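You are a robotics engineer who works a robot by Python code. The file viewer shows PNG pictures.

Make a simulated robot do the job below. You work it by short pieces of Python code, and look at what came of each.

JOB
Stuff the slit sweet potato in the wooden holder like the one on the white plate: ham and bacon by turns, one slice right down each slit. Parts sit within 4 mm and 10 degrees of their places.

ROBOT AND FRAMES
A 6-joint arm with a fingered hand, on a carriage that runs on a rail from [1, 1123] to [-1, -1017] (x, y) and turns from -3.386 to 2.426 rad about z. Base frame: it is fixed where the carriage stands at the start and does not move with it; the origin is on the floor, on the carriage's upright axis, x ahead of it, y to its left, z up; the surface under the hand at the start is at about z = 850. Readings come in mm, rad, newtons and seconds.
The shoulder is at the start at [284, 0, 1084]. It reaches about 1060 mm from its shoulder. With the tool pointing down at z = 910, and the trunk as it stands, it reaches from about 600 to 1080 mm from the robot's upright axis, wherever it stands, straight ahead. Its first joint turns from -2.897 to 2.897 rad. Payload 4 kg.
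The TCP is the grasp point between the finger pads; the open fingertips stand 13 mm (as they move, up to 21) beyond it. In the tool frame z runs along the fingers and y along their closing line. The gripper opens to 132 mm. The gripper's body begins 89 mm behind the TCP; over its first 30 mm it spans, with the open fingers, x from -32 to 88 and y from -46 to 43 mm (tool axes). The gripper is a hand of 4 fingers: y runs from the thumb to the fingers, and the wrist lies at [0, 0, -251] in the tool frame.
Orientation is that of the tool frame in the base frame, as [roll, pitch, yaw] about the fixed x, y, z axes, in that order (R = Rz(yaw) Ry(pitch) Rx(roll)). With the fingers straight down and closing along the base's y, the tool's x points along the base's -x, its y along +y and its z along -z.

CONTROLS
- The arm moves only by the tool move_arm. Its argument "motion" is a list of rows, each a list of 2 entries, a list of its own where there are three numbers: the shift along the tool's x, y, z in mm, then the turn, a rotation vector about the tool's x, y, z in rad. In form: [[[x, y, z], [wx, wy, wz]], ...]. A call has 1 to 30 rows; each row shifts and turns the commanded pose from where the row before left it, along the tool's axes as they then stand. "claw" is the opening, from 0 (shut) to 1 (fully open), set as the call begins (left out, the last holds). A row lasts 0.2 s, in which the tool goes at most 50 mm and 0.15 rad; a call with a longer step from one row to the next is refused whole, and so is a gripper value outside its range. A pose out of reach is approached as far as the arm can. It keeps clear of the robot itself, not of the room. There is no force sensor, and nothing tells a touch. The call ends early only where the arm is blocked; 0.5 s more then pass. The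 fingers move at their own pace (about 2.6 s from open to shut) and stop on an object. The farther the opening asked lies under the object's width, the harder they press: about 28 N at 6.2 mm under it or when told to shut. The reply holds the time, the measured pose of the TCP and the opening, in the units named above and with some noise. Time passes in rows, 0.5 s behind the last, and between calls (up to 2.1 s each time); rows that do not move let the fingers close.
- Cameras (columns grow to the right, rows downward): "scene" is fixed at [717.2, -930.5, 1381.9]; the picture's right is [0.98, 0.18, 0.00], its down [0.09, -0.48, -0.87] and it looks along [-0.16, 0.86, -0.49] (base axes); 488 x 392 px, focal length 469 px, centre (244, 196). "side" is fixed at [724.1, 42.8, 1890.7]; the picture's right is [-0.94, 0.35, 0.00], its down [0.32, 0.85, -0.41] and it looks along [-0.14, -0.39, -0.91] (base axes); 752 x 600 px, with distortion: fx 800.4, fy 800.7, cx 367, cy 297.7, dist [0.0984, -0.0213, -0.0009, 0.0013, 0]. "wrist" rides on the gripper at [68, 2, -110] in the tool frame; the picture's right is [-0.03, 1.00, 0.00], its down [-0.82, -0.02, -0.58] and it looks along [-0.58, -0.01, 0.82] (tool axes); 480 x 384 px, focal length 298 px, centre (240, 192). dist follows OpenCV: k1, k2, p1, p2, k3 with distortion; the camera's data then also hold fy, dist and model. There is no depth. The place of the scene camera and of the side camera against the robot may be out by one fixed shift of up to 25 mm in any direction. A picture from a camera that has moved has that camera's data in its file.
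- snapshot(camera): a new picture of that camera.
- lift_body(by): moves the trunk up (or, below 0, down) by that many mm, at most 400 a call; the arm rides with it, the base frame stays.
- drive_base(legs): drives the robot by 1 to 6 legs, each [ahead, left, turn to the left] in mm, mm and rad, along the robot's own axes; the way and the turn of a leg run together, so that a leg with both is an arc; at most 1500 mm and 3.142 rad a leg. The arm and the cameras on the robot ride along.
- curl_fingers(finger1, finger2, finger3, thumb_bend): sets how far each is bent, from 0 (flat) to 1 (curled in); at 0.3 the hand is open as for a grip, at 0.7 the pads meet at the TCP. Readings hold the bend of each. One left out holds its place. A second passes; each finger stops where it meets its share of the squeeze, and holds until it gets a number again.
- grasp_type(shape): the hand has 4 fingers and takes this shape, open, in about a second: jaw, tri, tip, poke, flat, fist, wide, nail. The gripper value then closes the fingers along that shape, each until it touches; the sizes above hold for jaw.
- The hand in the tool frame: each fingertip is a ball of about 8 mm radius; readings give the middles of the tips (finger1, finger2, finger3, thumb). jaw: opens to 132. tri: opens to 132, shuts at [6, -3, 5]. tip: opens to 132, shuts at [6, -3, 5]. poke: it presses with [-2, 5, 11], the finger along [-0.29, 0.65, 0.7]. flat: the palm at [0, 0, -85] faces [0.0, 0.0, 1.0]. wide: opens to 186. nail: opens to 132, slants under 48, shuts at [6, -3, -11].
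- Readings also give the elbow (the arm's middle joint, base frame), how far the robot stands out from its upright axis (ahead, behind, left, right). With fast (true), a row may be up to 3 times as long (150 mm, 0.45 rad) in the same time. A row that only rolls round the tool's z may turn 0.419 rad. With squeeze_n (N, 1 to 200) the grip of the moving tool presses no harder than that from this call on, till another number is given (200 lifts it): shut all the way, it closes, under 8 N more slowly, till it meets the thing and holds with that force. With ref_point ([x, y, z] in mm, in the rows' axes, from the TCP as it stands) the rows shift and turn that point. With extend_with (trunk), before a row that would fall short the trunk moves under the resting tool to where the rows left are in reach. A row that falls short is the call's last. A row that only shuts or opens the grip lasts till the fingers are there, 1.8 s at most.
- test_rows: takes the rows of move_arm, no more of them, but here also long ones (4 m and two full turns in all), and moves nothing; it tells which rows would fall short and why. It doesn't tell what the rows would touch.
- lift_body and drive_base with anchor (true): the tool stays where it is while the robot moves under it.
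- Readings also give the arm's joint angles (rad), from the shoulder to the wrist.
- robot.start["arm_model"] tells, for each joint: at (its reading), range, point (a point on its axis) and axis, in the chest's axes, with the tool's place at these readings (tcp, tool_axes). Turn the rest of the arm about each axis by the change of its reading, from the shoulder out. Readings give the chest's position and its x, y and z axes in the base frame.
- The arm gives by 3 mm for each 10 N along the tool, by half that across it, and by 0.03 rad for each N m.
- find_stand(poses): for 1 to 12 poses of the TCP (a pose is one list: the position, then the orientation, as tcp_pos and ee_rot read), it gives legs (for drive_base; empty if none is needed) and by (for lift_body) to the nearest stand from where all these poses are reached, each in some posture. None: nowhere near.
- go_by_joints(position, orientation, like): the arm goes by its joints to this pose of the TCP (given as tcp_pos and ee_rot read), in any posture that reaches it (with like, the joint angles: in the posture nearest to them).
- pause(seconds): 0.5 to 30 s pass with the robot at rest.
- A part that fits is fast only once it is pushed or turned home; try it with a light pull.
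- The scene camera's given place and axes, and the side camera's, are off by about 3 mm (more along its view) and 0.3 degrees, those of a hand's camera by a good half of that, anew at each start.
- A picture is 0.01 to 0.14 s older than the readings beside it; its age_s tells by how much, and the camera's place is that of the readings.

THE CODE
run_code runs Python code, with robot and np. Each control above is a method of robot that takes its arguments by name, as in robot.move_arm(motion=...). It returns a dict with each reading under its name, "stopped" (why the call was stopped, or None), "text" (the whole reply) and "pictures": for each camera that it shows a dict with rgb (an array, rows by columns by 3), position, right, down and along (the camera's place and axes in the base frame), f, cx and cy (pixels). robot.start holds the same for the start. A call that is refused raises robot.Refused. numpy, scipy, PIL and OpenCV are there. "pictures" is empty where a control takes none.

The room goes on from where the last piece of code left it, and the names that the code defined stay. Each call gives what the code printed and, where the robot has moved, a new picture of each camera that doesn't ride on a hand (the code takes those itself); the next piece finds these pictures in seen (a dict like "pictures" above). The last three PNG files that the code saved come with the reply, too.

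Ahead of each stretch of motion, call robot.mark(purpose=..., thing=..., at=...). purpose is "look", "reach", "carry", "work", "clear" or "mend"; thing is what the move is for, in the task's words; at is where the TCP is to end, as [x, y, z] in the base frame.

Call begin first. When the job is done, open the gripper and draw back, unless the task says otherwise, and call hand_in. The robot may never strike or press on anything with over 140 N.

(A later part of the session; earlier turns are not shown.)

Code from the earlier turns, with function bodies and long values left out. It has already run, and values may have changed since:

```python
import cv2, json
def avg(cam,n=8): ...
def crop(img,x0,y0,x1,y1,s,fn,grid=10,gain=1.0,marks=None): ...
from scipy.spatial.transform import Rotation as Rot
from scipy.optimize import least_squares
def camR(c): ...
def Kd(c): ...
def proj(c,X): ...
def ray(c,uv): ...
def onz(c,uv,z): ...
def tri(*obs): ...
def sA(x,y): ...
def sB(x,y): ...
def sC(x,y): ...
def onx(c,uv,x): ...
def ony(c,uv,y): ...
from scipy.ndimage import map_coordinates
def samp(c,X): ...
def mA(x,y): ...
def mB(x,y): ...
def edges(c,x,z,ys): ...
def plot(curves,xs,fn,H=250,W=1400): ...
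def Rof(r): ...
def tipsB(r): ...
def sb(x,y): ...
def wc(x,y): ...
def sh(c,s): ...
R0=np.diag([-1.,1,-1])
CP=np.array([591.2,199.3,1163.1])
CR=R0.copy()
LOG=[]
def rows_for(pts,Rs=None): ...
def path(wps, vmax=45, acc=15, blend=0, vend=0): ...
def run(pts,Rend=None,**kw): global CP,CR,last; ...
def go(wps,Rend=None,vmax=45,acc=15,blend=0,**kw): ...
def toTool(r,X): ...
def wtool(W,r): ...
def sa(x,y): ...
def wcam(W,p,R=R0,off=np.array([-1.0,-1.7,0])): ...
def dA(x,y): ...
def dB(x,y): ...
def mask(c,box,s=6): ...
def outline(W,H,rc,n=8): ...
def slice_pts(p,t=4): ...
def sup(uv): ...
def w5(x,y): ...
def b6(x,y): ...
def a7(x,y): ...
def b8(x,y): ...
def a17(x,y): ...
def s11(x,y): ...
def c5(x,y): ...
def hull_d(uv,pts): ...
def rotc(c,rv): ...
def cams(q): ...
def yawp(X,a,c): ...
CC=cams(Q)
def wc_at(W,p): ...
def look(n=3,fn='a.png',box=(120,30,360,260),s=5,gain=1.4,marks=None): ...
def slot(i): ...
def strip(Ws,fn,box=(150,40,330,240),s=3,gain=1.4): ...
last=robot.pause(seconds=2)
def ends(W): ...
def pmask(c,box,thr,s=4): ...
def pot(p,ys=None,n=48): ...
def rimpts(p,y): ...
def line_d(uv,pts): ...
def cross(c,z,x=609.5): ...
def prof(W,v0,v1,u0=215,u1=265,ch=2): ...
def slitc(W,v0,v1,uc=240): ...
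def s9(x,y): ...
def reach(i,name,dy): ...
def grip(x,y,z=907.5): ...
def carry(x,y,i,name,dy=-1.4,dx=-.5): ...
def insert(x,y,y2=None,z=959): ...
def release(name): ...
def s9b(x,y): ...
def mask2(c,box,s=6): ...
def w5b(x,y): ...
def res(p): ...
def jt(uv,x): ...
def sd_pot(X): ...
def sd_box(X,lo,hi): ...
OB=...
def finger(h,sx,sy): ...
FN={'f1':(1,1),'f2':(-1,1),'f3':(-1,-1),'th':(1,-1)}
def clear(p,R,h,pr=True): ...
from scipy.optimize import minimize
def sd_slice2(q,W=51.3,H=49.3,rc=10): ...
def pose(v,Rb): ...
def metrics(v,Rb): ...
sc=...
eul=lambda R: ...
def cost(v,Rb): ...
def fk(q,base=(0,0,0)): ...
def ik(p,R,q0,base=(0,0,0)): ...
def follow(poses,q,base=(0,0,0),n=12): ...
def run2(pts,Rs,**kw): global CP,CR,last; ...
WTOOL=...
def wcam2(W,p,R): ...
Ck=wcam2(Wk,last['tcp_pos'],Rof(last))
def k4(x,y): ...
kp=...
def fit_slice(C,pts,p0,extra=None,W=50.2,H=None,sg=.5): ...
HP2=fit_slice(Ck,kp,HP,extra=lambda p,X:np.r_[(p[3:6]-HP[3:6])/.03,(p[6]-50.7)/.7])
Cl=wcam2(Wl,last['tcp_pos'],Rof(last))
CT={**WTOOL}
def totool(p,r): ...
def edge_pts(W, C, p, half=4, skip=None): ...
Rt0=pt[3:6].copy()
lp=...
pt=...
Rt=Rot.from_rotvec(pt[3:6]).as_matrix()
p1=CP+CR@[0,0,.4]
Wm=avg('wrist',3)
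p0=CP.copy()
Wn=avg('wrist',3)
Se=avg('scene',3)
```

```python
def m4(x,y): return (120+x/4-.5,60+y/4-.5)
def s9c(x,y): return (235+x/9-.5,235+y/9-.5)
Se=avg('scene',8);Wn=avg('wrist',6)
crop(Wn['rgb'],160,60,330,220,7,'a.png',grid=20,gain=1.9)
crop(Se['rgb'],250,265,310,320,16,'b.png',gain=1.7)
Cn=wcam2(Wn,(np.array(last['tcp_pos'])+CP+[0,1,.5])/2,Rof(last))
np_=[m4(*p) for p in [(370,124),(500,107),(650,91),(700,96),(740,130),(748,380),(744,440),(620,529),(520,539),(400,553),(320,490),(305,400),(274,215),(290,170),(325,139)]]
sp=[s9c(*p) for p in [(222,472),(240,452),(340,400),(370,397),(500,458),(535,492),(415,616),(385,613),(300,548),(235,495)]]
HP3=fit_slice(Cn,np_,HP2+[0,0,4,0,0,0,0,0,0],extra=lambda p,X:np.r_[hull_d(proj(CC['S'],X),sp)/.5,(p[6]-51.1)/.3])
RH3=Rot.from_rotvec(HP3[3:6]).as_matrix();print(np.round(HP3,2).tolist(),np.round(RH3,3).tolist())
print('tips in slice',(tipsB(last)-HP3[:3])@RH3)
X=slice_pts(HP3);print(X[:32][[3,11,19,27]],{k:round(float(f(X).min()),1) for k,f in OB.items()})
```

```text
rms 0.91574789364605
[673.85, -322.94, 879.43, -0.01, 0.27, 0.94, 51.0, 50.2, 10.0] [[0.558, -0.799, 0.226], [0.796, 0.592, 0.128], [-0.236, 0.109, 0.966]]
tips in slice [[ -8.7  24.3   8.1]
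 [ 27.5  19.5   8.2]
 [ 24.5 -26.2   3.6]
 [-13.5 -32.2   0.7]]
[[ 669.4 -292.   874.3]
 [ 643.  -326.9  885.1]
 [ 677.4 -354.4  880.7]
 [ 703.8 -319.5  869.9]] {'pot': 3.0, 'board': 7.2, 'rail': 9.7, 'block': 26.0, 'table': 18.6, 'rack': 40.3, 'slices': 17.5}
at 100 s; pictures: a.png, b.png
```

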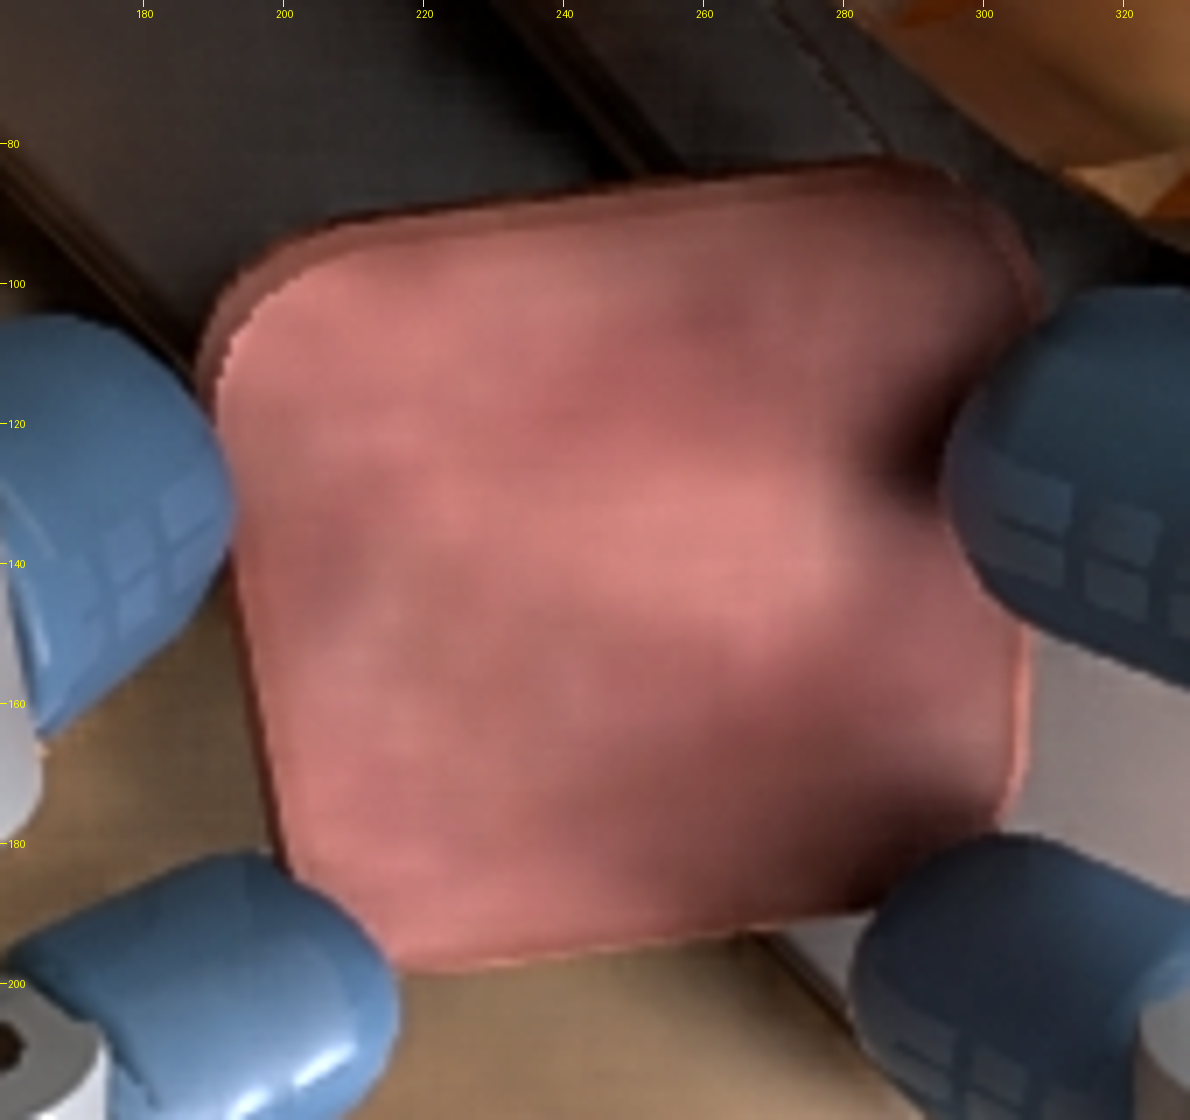

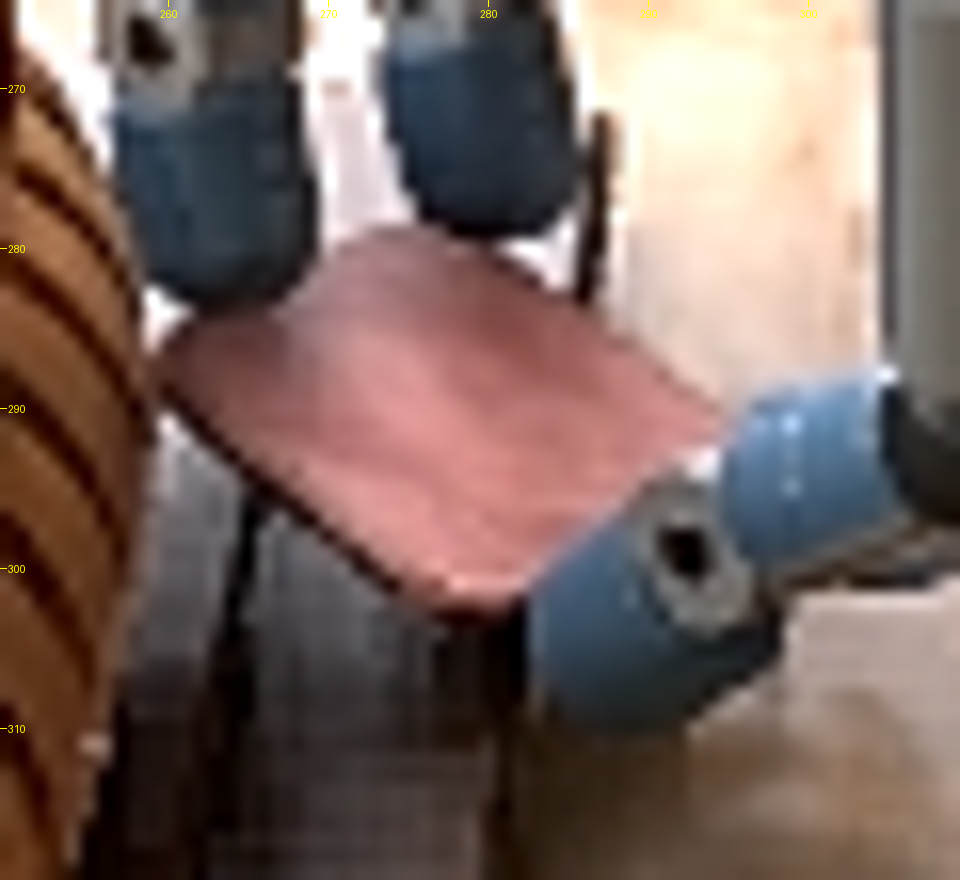

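```python
Rt_=Rot.from_rotvec([0,0,np.radians(45)]).as_matrix()@R0
pts=path([[695,-300,891],[697,-225,889],[697,-200,880]],vmax=9,acc=2,blend=[15,15])
n=len(pts);rv=Rot.from_matrix(CR.T@Rt_).as_rotvec()
fr=np.clip((np.arange(1,n+1)-1)/(n-4),0,1);fr=3*fr**2-2*fr**3
Rs=[CR@Rot.from_rotvec(rv*t).as_matrix() for t in fr]
pin=totool(HP3,last);Xin=slice_pts(pin)
print(n,[min(min(d.values()) for d in clear(p,R,dict(f1=29,f2=26,f3=20,th=28),False).values()) for p,R in zip(pts,Rs)])
print([round(min(float(f(p+Xin@R.T).min()) for f in OB.values()),1) for p,R in zip(pts,Rs)])
t=robot.test_rows(motion=rows_for(pts,Rs)[0]);print(t['text'])
if 'every row' in t['text']:
    robot.mark(purpose='mend',thing='fallen ham slice',at=[697,-200,867])
    run2(pts,Rs)
    Wo=avg('wrist',3)
    crop(Wo['rgb'],120,60,370,250,4,'a.png',grid=20,gain=1.4,marks=proj(CT,Xin))
```

```text
18 [5.7, 8.2, 8.8, 8.1, 8.2, 8.6, 9.3, 9.9, 10.5, 11.0, 11.4, 13.3, 16.9, 17.8, 18.8, 17.6, 16.5, 16.0]
[3.6, 5.6, 8.9, 10.2, 11.1, 11.4, 11.3, 14.3, 14.2, 13.0, 12.6, 13.8, 13.0, 11.8, 14.0, 15.0, 13.8, 13.4]
every row is in reach
fingertips at the last pose, as now bent (base frame): [[663.0, -191.0, 875.0], [691.0, -168.0, 875.0], [723.0, -200.0, 876.0], [703.0, -232.0, 875.0]]
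t 103.6 stopped None cmd [ 697. -200.  880.] tcp [697.8, -199.5, 879.3] roterr [-0.004, -0.0, 0.001] w 39.2 tips [[17.6, 27.3, 5.4], [-18.4, 26.4, 4.6], [-18.1, -27.2, 5.2], [19.1, -26.1, 4.7]] [0.449, 0.497, 0.0, 2.126, 0.002, 0.52, -2.805]
at 104 s; pictures: scene, side, a.png
```

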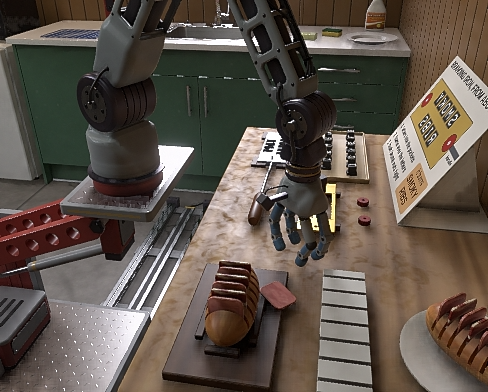

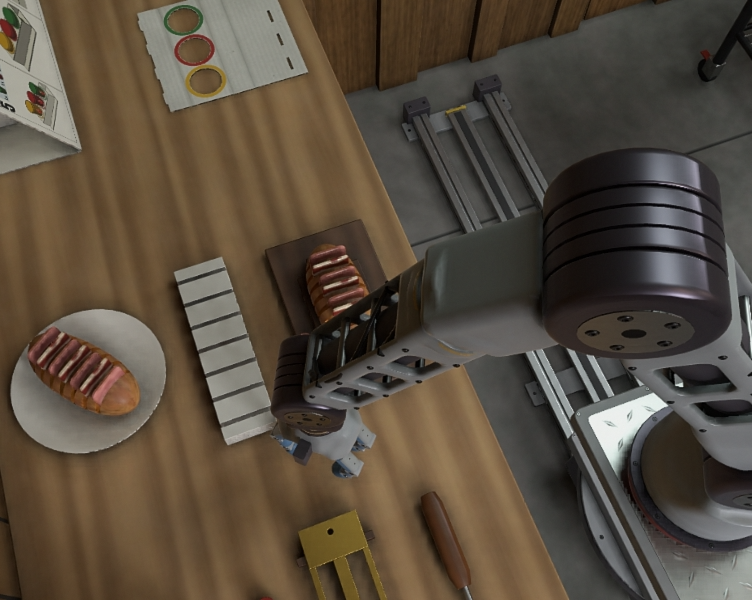

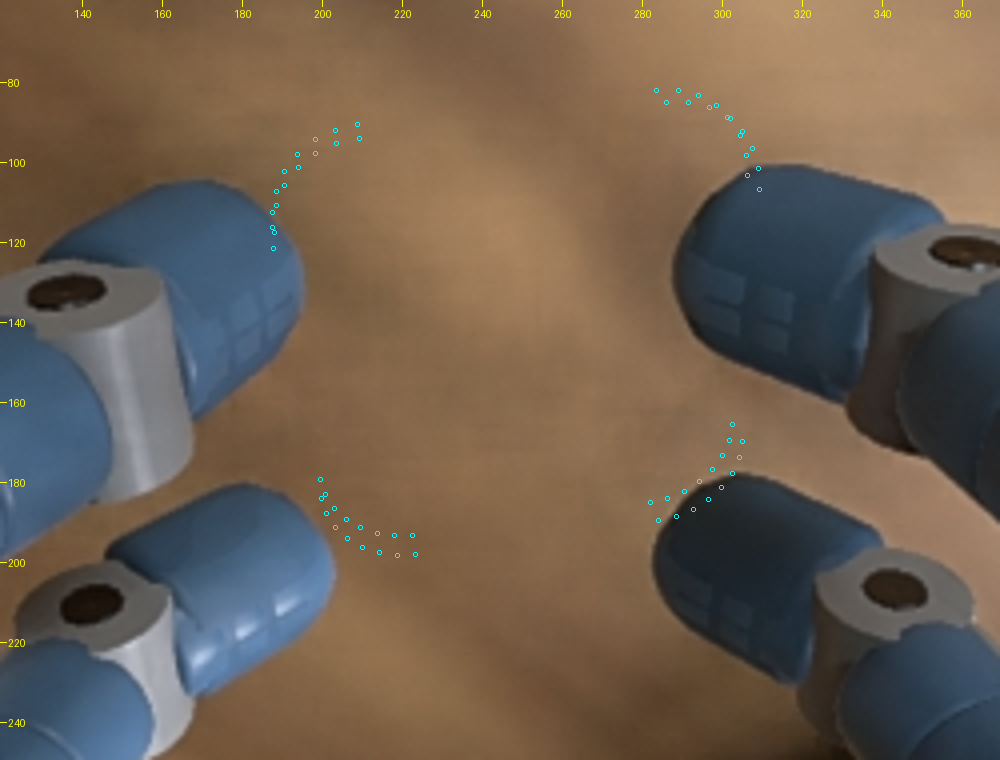

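```python
Sp=avg('scene',10)
def plate(v,th,zb=865.9,xe=683.5):
    # v: centre x,y, spin ; plane through the board's edge
    R=Rot.from_rotvec([0,th,0]).as_matrix()@Rot.from_rotvec([0,0,v[2]]).as_matrix()
    return np.r_[v[0],v[1],zb+2/np.cos(th)+np.tan(th)*(xe-v[0]),Rot.from_matrix(R).as_rotvec(),v[3],50.2,10]
def numjac(res,hs): return lambda v:np.stack([(res(v+e*h)-res(v-e*h))/(2*h) for e,h in zip(np.eye(len(hs)),hs)],1)
# old pose with all views, wrist offsets free
def dAp(ps): return [dA(*p) for p in ps]
oS=dAp([(190,310),(215,266),(300,222),(380,191),(420,196),(500,252),(580,335),(637,410),(622,445),(540,490),(440,530),(400,527),(310,450),(225,360)])
oD=[dB(*p) for p in [(370,218),(305,235),(278,285),(245,410),(214,545),(228,598),(280,625),(400,652),(500,674),(555,657),(590,595),(630,470),(663,345),(645,292),(600,263),(480,237)]]
def res(v):
    p=plate(v[:4],v[4],865.9+v[5]);X=slice_pts(p)
    c1=sh(Ck,v[6:9]);c2=sh(Cl,v[9:12]);B=[683.5,-253.9,865.9+v[5]]
    return np.r_[hull_d(proj(CC['S'],X),oS)/.5,hull_d(proj(CC['D'],X),oD)/.5,hull_d(proj(c1,X),kp)/.5,hull_d(proj(c2,X),lp)/.5,v[6:12]/1.2,v[5]/1.2,(proj(c1,B)[0]-k4(845,803))/1.5,(proj(c2,B)[0]-k4(885,900))/1.5]
f=least_squares(res,np.r_[675.7,-323,.9,51,.3,0,np.zeros(6)],jac=numjac(res,[.05,.05,.002,.05,.002,.05]+[.05]*6),x_scale='jac');vo=f.x
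print(np.round(vo,3).tolist(),np.degrees(vo[4]),np.sqrt(np.mean(f.fun**2)),np.round(f.fun,1))
po=plate(vo[:4],vo[4],865.9+vo[5]);Ro=Rot.from_rotvec(po[3:6]).as_matrix()
rl=[r for r in LOG if r['time']==96.4][0]
print('tips in slice before closing',(tipsB(rl)+vo[9:12]-po[:3])@Ro)
crop(Sp['rgb'],245,265,325,335,12,'a.png',gain=1.4,marks=proj(CC['S'],slice_pts(po)))
```

```text
[675.648, -323.412, 0.904, 50.532, 0.326, 1.27, 0.189, 0.08, -0.157, -0.731, 1.159, -1.587] 18.66070964794351 0.9196554754973285 [-0.2  1.3  0.4  0.5  0.8 -0.1  0.2 -0.7 -0.5 -0.1  0.6  0.3  0.1  0.1 -0.3 -1.3 -0.8  0.1  1.  -0.8 -1.1 -0.6 -0.3 -0.3  0.  -0.5 -0.7 -1.4 -1.6 -1.2  0.3
  0.4  0.8  1.4 -0.8 -1.2 -1.3 -1.1  1.2  2.  -0.1 -0.1 -0.1 -0.7 -0.1  0.4  1.1 -1.  -2.4  0.6  0.2 -0.2  1.3 -0.3 -0.6  0.1 -1.  -1.6  1.5  1.  -0.2 -0.6
 -0.1 -0.7 -0.  -0.5  1.  -0.1 -2.   0.6  0.2  0.1 -0.1 -0.6  1.  -1.3  1.1  0.5  2.   1.3  2. ]
tips in slice before closing [[-10.7  34.8   1. ]
 [ 25.3  34.6   0.4]
 [ 23.9 -35.8   1.7]
 [-12.6 -35.2   1.5]]
at 104 s; pictures: a.png
```

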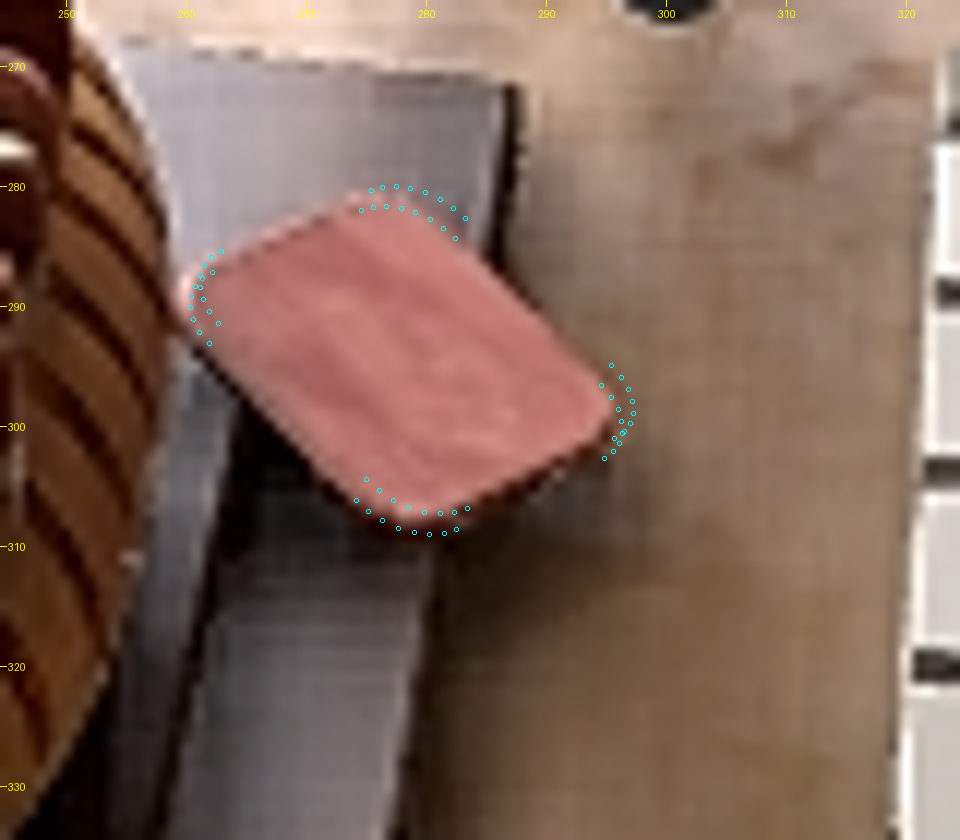

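```python
nS=dAp([(177,295),(205,262),(290,222),(365,191),(405,196),(490,254),(570,335),(624,410),(608,448),(530,493),(428,532),(390,527),(300,450),(215,360)])
ZB=866.6
def res(v): return np.r_[hull_d(proj(CC['S'],slice_pts(plate(np.r_[v,50.6],vo[4],865.9+vo[5]))),nS)-0.0]
f=least_squares(res,[674,-323.5,.92],jac=numjac(res,[.05,.05,.002]),x_scale='jac');print(f.x,f.x[2],np.round(f.fun,1))
HP=plate(np.r_[f.x,50.6],vo[4],ZB);RH=Rot.from_rotvec(HP[3:6]).as_matrix();a_,b_,n_=RH.T;print(HP[:3])
OB['board']=lambda X:sd_box(X,[535.2,-501.2,851],[683.5,-253.9,ZB]);OB['rail']=lambda X:sd_box(X,[645,-436.9,860],[655,-318.1,ZB+9.6])
Rv=np.c_[-(a_-b_)/2**.5,(a_+b_)/2**.5,-n_]
def metrics(v,Rb):
    p,R=pose(v,Rb);h=v[6];m=[];gaps=[];dl=[]
    for n,(sx,sy) in FN.items():
        for hh in (h,28):
            F=finger(hh,sx,sy);X=p+F[:,:3]@R.T;m.append(min((f(X)-F[:,3]).min() for k,f in OB.items()))
            q=(X[0]-HP[:3])@RH
            if hh==h: gaps.append(sd_slice2(q,50.6,50.2)-8)
        dl.append(q[2])
    return np.array(m),np.array(gaps),np.array(dl)
def cost(v,Rb):
    m,g,d=metrics(v,Rb)
    return (np.maximum(1.2-m,0)**2).sum()+(np.maximum(3-g,0)**2).sum()+.25*((d+1)**2).sum()+.02*(v[0]**2+v[1]**2)+15*v[5]**2+.005*(v[6]-33)**2
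f=minimize(lambda u:cost(u*sc,Rv),np.array([2.5,-2,0,0,0,.04,36])/sc,method='BFGS',options=dict(eps=.05,maxiter=80));vv=f.x*sc
print(np.round(vv,3).tolist(),f.fun,metrics(vv,Rv));pv,Rvv=pose(vv,Rv);clear(pv,Rvv,vv[6]);clear(pv,Rvv,28);print(pv,np.round(Rvv,2).tolist())
```

```text
[ 674.5 -324.4    0.9] 0.8959949149428499 [-0.4  0.4  0.1 -0.   0.4  0.1  0.   0.   0.1 -0.1  0.3  0.3  0.2  0.1]
[ 674.5 -324.4  871.8]
[3.033, -3.589, -0.621, 0.017, 0.022, 0.037, 38.785] 1.3170854263813296 (array([1.5, 1.4, 1.2, 2. , 4.3, 4.4, 0.9, 0.9]), array([ 3.3, 10.4, 10.1,  4.4]), array([-0.7, -1.5, -0.5,  0.2]))
f1 tip [ 658.9 -286.9  876.1] in slice [19.2 36.  -0.9] {'board': 1.5}
f2 tip [ 692.7 -284.3  863.9] in slice [43.7  9.6 -1.7] {'board': 1.2, 'table': 4.9}
f3 tip [ 698.5 -361.6  863.3] in slice [-13.1 -43.2  -0.3] {'table': 4.3}
th tip [ 664.7 -364.2  875.5] in slice [-37.6 -16.8   0.4] {'board': 0.9, 'rail': 1.7}
f1 tip [ 659.7 -297.7  876. ] in slice [11.3 28.7 -0.7] {'board': 1.4}
f2 tip [ 693.5 -295.   863.8] in slice [35.8  2.3 -1.5] {'board': 2.0, 'table': 4.8}
f3 tip [ 697.7 -350.9  863.4] in slice [ -5.2 -35.8  -0.5] {'table': 4.4}
th tip [ 663.9 -353.5  875.6] in slice [-29.7  -9.4   0.2] {'board': 1.0, 'rail': 0.9}
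[ 680.4 -324.2  874.4] [[-0.94, -0.08, -0.34], [-0.07, 1.0, -0.02], [0.34, 0.01, -0.94]]
at 104 s; pictures: none, as the robot has not moved
```

```python
def sd_plate(X,p=None):
    p=HP if p is None else p;q=(X-p[:3])@Rot.from_rotvec(p[3:6]).as_matrix();d=np.abs(q[:,:2])-[15.3,15.1]
    r=np.linalg.norm(np.maximum(d,0),axis=1)+np.minimum(d.max(1),0)-10;w=np.c_[r,np.abs(q[:,2])-2]
    return np.linalg.norm(np.maximum(w,0),axis=1)+np.minimum(w.max(1),0)
def turn(n,Rend,a=0,b=0):
    rv=Rot.from_matrix(CR.T@Rend).as_rotvec();fr=np.clip((np.arange(1,n+1)-a)/(n-a-b),0,1);fr=.5*fr+.5*(3*fr**2-2*fr**3)
    print('rows',n,'max turn',round(np.diff(np.r_[0,fr]).max()*np.linalg.norm(rv),3))
    return [CR@Rot.from_rotvec(rv*t).as_matrix() for t in fr]
def minclear(pts,Rs,h,plate=True):
    if plate: OB['plate']=sd_plate
    o=[min(min(d.values()) for d in clear(p,R,h,False).values()) for p,R in zip(pts,Rs)];OB.pop('plate',None);return o
ph=pv-Rvv[:,2]*20
pts=path([[700,-225,918],pv-Rvv[:,2]*48,ph],vmax=18,acc=5,blend=[25,20]);Rs=turn(len(pts),Rvv,0,2)
print(minclear(pts,Rs,38))
robot.mark(purpose='mend',thing='fallen ham slice',at=np.round(pv,1).tolist())
run2(pts,Rs,claw=60/132)
Wk2=avg('wrist',4);Ck2=wcam2(Wk2,last['tcp_pos'],Rof(last));rk2=last
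crop(Wk2['rgb'],90,20,400,270,4,'a.png',grid=20,gain=1.5,marks=proj(Ck2,slice_pts(HP)))
```

```text
rows 13 max turn 0.089
[18.0, 18.6, 15.4, 18.0, 23.9, 25.8, 27.2, 29.0, 30.9, 28.1, 20.6, 14.9, 12.2]
t 106.7 stopped None cmd [ 687.2 -323.8  893.2] tcp [686.6, -320.9, 892.7] roterr [0.002, -0.001, 0.001] w 60.2 tips [[17.7, 37.9, 5.8], [-18.3, 37.7, 5.4], [-17.9, -37.3, 5.8], [18.9, -37.7, 4.6]] [0.578, 0.696, 0.0, 1.719, -0.236, 1.019, -2.07]
at 107 s; pictures: scene, side, a.png
```

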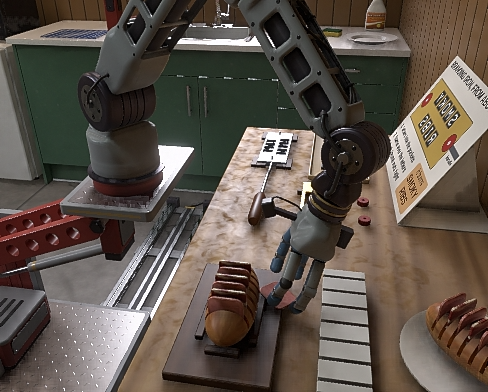

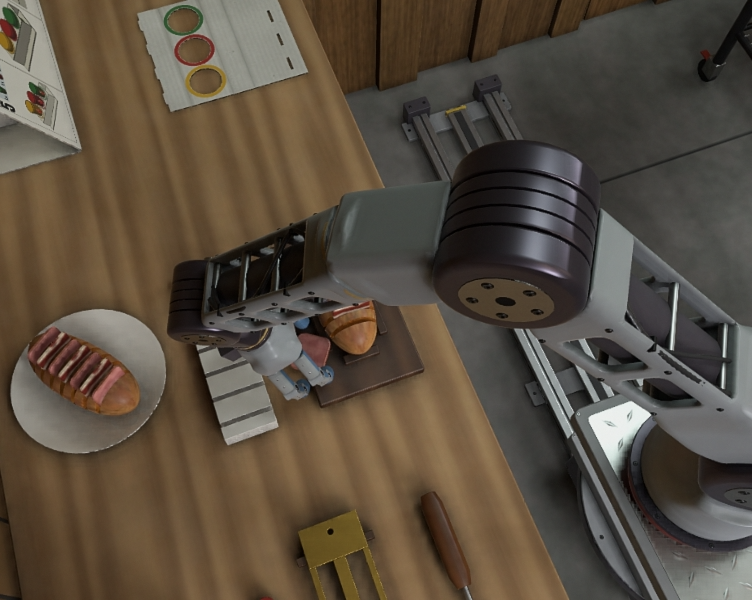

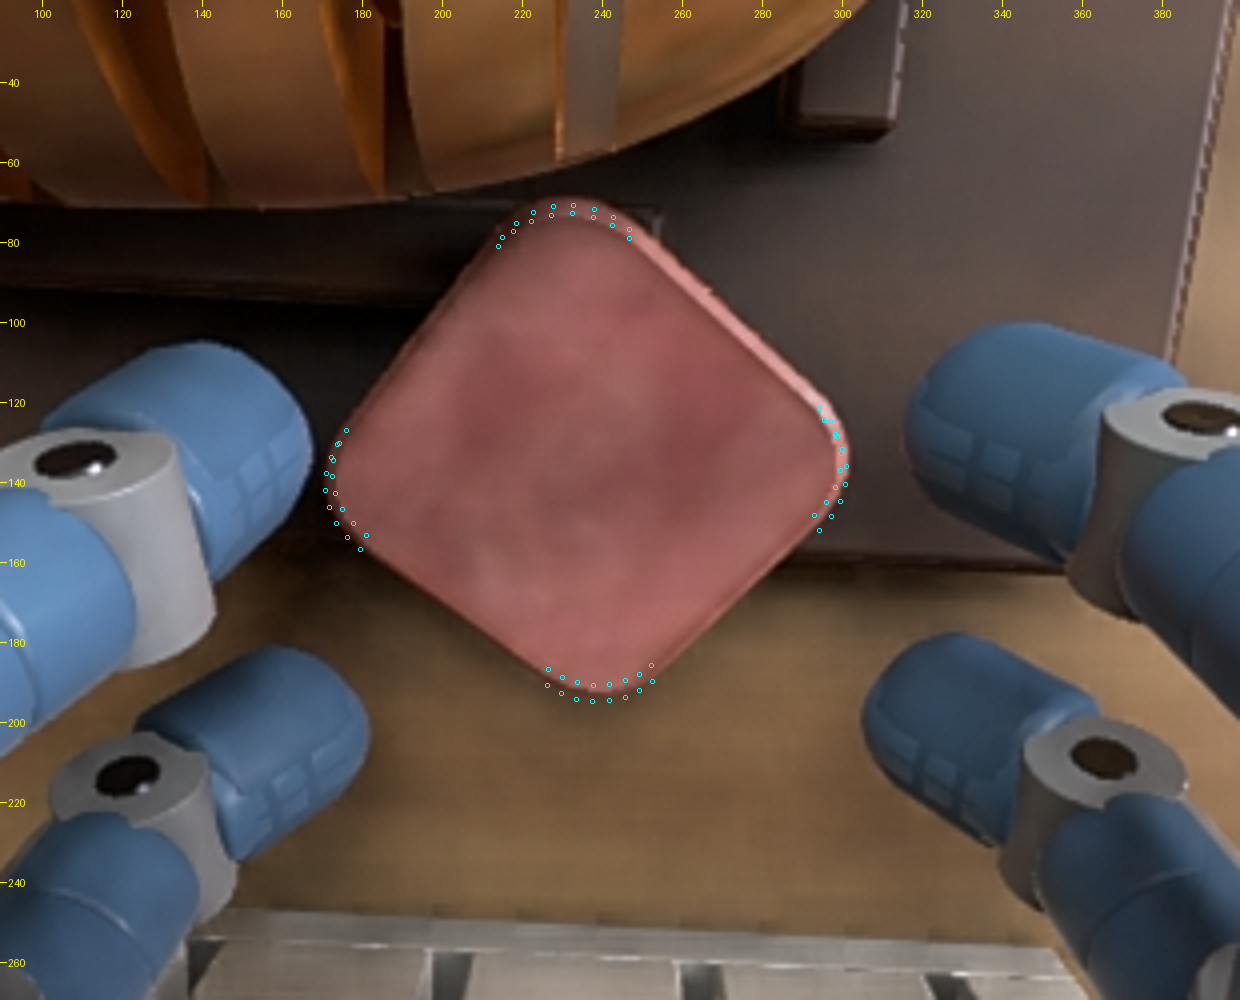

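```python
kp2=[k4(*p) for p in [(570,195),(605,202),(650,236),(730,305),(815,382),(842,415),(850,460),(838,500),(790,552),(720,615),(655,675),(600,695),(555,683),(470,628),(380,564),(340,526),(326,480),(340,432),(400,350),(470,262),(515,212)]]
def hand_off(C,pts,p):
    def res(v):
        q=p.copy();q[3:6]=(Rot.from_rotvec(p[3:6])*Rot.from_rotvec([0,0,v[3]])).as_rotvec()
        return hull_d(proj(sh(C,v[:3]),slice_pts(q)),pts)
    f=least_squares(res,np.zeros(4),jac=numjac(res,[.05]*3+[.002]),x_scale='jac');print('off',f.x[:3],'spin',round(f.x[3],3),'rms',np.sqrt(np.mean(f.fun**2)).round(2));return f.x[:3]
o=hand_off(Ck2,kp2,HP);act=np.array(last['tcp_pos'])+o;print('actual',act,'cmd',CP,'target',pv)
Cq=sh(Ck2,o);print('board edge',onz(Cq,k4(950,560),ZB),'rail end',onz(Cq,k4(662,208),ZB+9.6),onz(Cq,k4(300,287),ZB+9.6),'block',onz(Cq,k4(895,118),ZB+9.6))
```

```text
off [ 1.2 -0.1 -1.8] spin 0.026 rms 0.51
actual [ 687.8 -321.   890.9] cmd [ 687.2 -323.8  893.2] target [ 680.4 -324.2  874.4]
board edge [ 683.5 -277.6  866.6] rail end [ 644.8 -317.3  876.2] [ 655.2 -357.4  876.2] block [ 634.4 -292.7  876.2]
at 107 s; pictures: none, as the robot has not moved
```

```python
p0=CP.copy();d=np.array([-7.0,-2.3,-17.2])
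pts=[p0+d*[t,min(1,t*2.2),t] for t in (.1,.28,.5,.72,.9,1)]
run2(pts,[CR]*6)
Wl2=avg('wrist',4);Cl2=wcam2(Wl2,last['tcp_pos'],Rof(last));rl2=last
crop(Wl2['rgb'],90,20,400,270,4,'a.png',grid=20,gain=1.5,marks=proj(Cl2,slice_pts(HP)))
Se=avg('scene',4);crop(Se['rgb'],245,250,335,335,11,'b.png',gain=1.6,marks=proj(CC['S'],tipsB(last)))
```

```text
t 108.1 stopped None cmd [ 680.2 -326.1  876. ] tcp [680.5, -325.4, 873.2] roterr [0.002, -0.001, 0.001] w 60.2 tips [[17.7, 37.9, 5.8], [-18.3, 37.7, 5.4], [-17.9, -37.3, 5.8], [18.9, -37.7, 4.6]] [0.588, 0.717, 0.0, 1.738, -0.246, 0.977, -2.066]
at 108 s; pictures: scene, side, a.png, b.png
```

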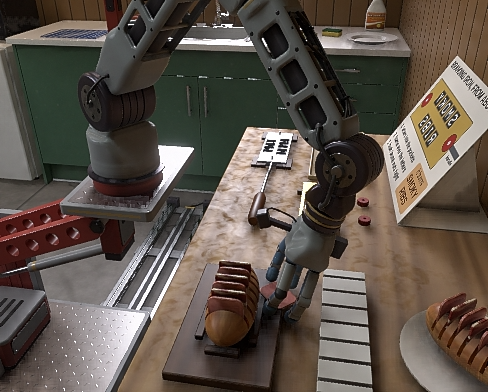

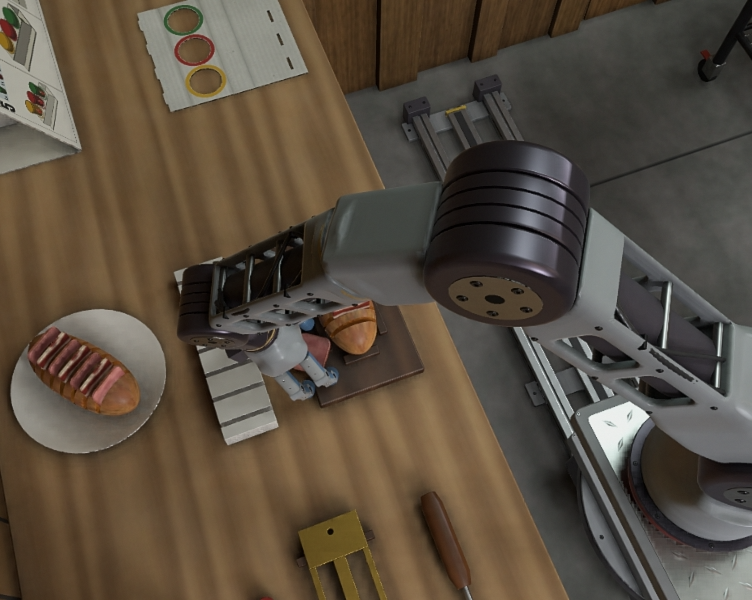

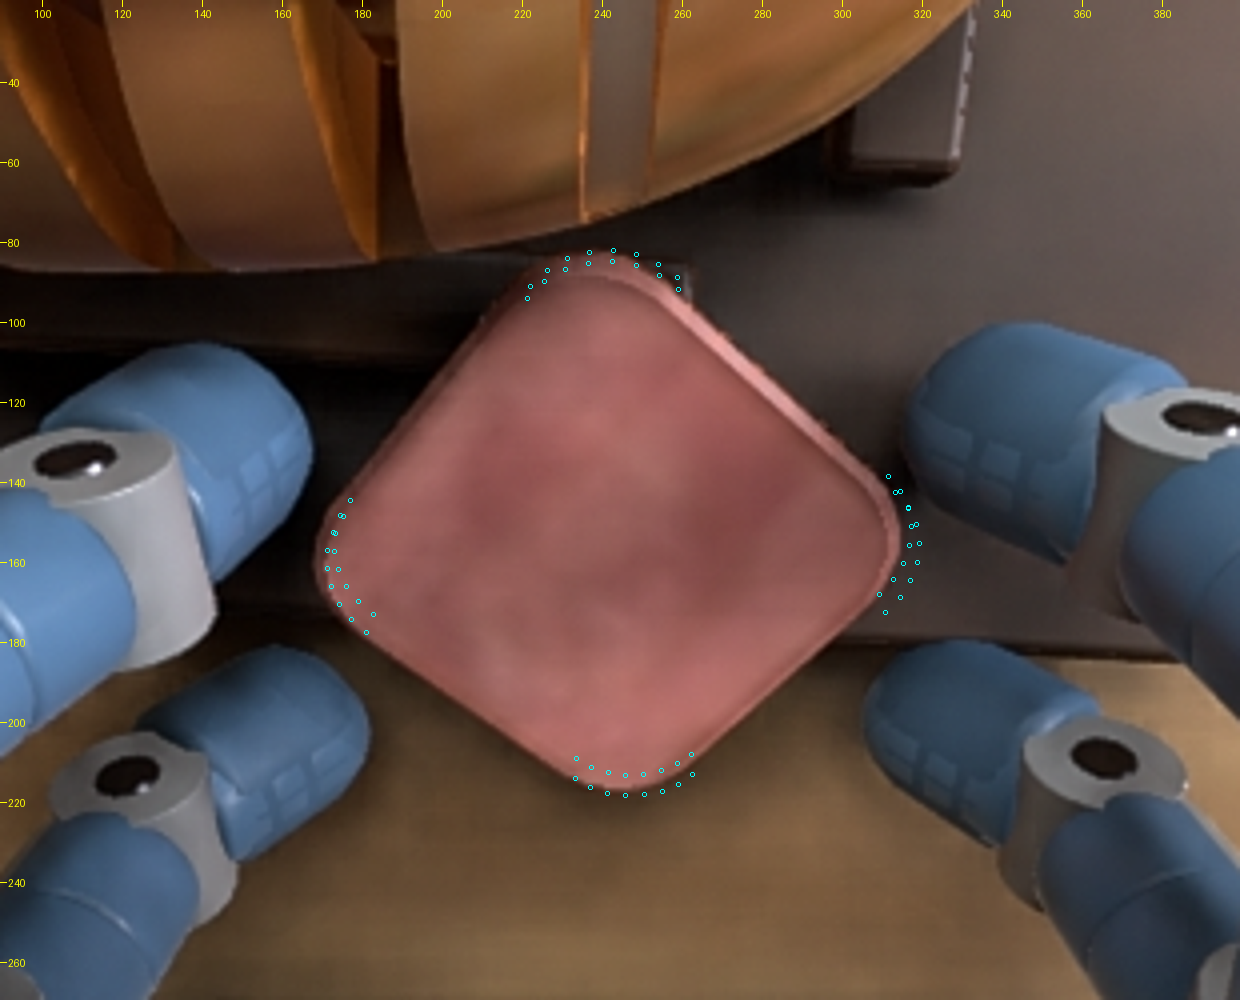

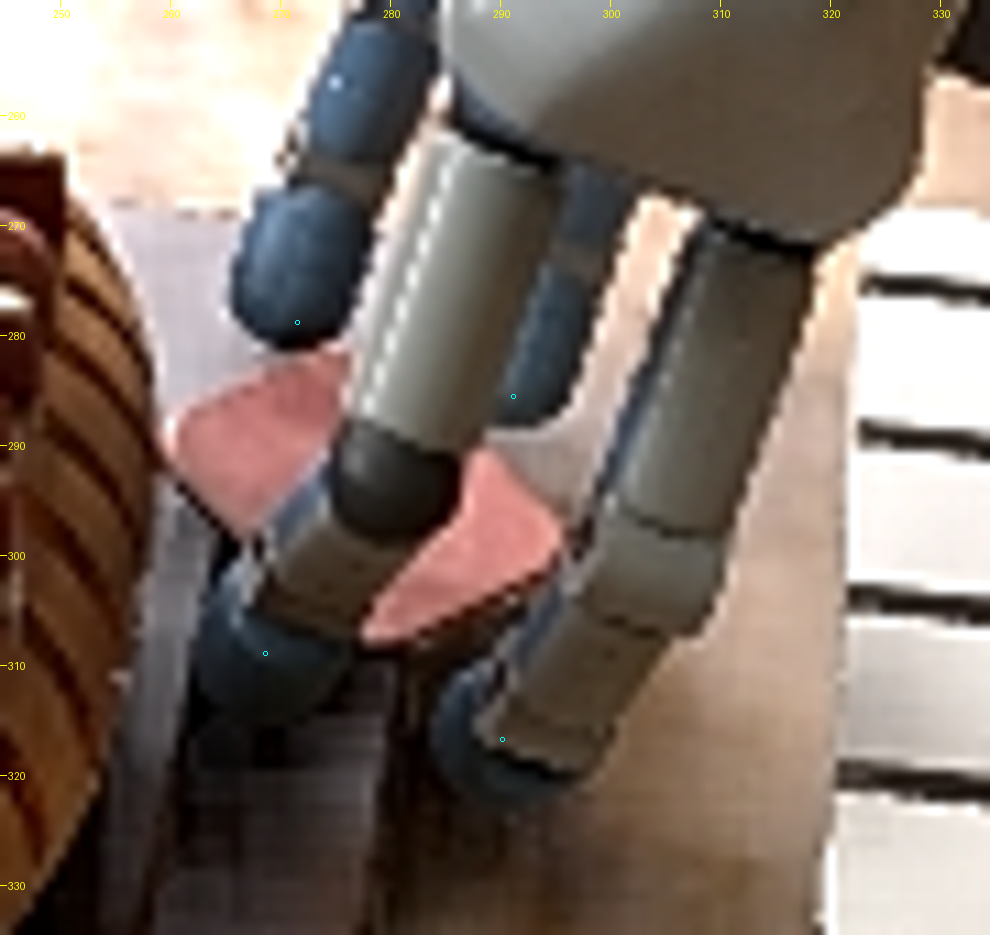

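```python
lp2=[k4(*p) for p in [(595,251),(640,259),(690,297),(780,375),(865,458),(893,495),(902,540),(890,585),(835,637),(760,702),(690,766),(630,792),(575,780),(480,715),(375,644),(330,604),(314,555),(328,503),(390,425),(470,330),(530,272)]]
o=hand_off(Cl2,lp2,HP);act=np.array(last['tcp_pos'])+o;print('actual',act,'cmd',CP,'target',pv)
T=act+np.array(last['fingertips'])@Rof(last).T;print(T,(T-HP[:3])@RH)
Cq=sh(Cl2,o);print('board edge',onz(Cq,k4(950,640),ZB),'rail end',onz(Cq,k4(698,265),ZB+9.6),onz(Cq,k4(400,352),ZB+9.6))
```

```text
off [0.5 1.5 0.1] spin 0.002 rms 0.71
actual [ 681.  -323.9  873.3] cmd [ 680.2 -326.1  876. ] target [ 680.4 -324.2  874.4]
[[ 659.6 -287.5  874. ]
 [ 693.5 -285.1  862.2]
 [ 698.6 -359.9  861.6]
 [ 664.5 -363.   875.1]] [[ 19.6  34.6  -2.6]
 [ 43.9   8.   -3. ]
 [-11.4 -42.6  -1.9]
 [-36.7 -15.9   0. ]]
board edge [ 683.3 -284.5  866.6] rail end [ 645.2 -317.   876.2] [ 654.9 -346.1  876.2]
at 108 s; pictures: none, as the robot has not moved
```

```python
run2([CP.copy()]*10,[CR]*10,claw=28/132,squeeze_n=5)
Wm2=avg('wrist',3)
crop(Wm2['rgb'],120,60,370,250,4,'a.png',grid=20,gain=1.5)
Se=avg('scene',4);crop(Se['rgb'],245,250,335,335,11,'b.png',gain=1.6)
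```

```text
t 110.9 stopped None cmd [ 680.2 -326.1  876. ] tcp [680.7, -325.4, 873.5] roterr [0.002, -0.001, 0.001] w 38.8 tips [[17.7, 26.1, 4.6], [-18.2, 25.5, 4.7], [-17.9, -26.2, 5.4], [19.6, -25.3, 4.7]] [0.586, 0.717, 0.0, 1.738, -0.246, 0.979, -2.066]
at 111 s; pictures: scene, side, a.png, b.png
```

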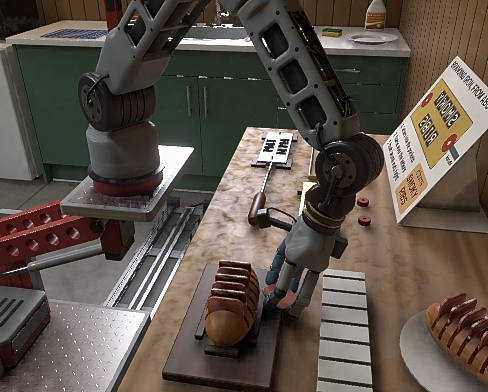

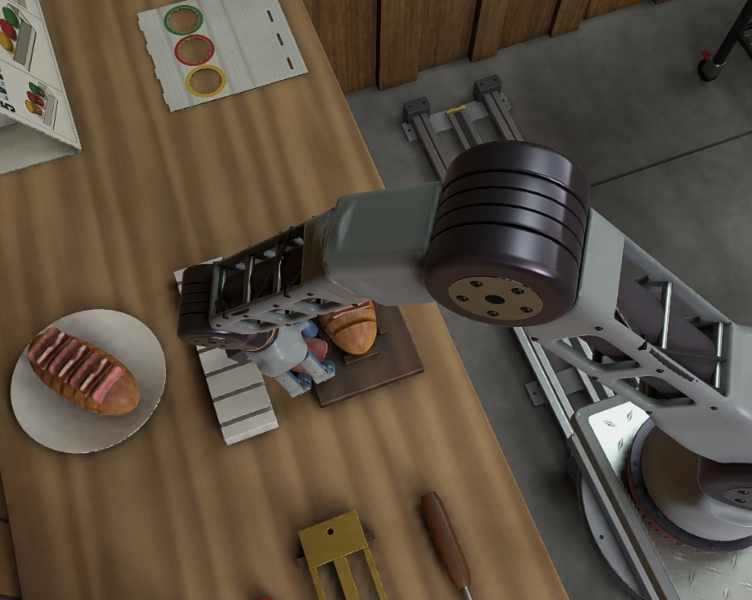

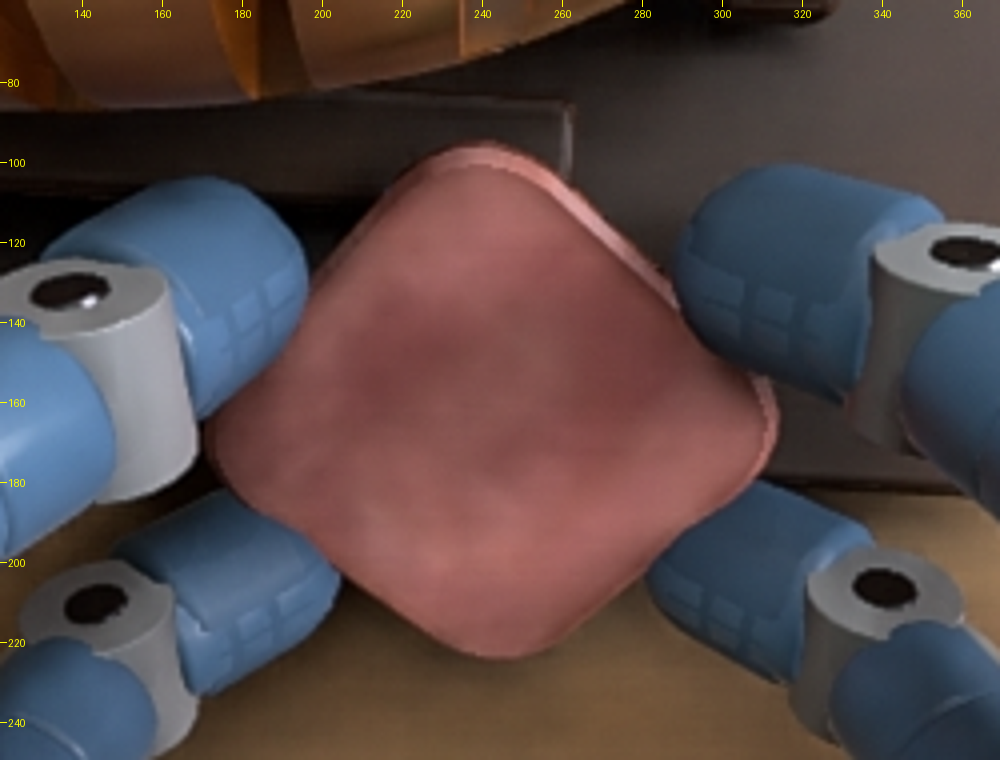

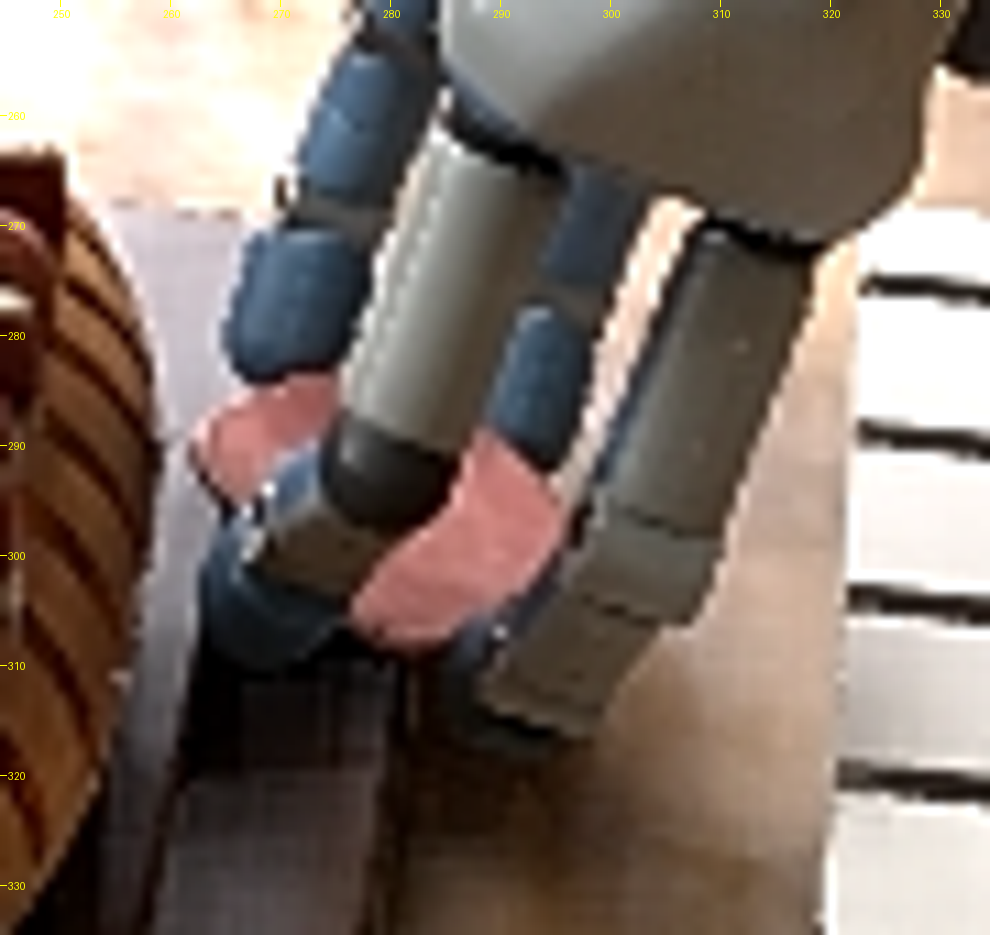

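```python
p0=CP.copy()
run2([p0-CR[:,2]*t for t in (1.5,4.5,8.5,12)],[CR]*4)
Wn2=avg('wrist',3)
def diffimg(A,B,fn,box=(140,70,350,240),s=4):
    strip([A,B],fn,box=box,s=s,gain=1.5)
diffimg(Wm2,Wn2,'a.png')
Se=avg('scene',4);crop(Se['rgb'],245,250,335,335,11,'b.png',gain=1.6)
```

```text
t 112.1 stopped None cmd [ 684.2 -325.9  887.3] tcp [683.2, -324.0, 888.2] roterr [0.002, -0.003, 0.001] w 38.8 tips [[17.7, 26.1, 4.6], [-18.2, 25.5, 4.7], [-17.9, -26.2, 5.4], [19.6, -25.3, 4.7]] [0.581, 0.7, 0.0, 1.73, -0.239, 1.005, -2.068]
at 112 s; pictures: scene, side, a.png, b.png
```

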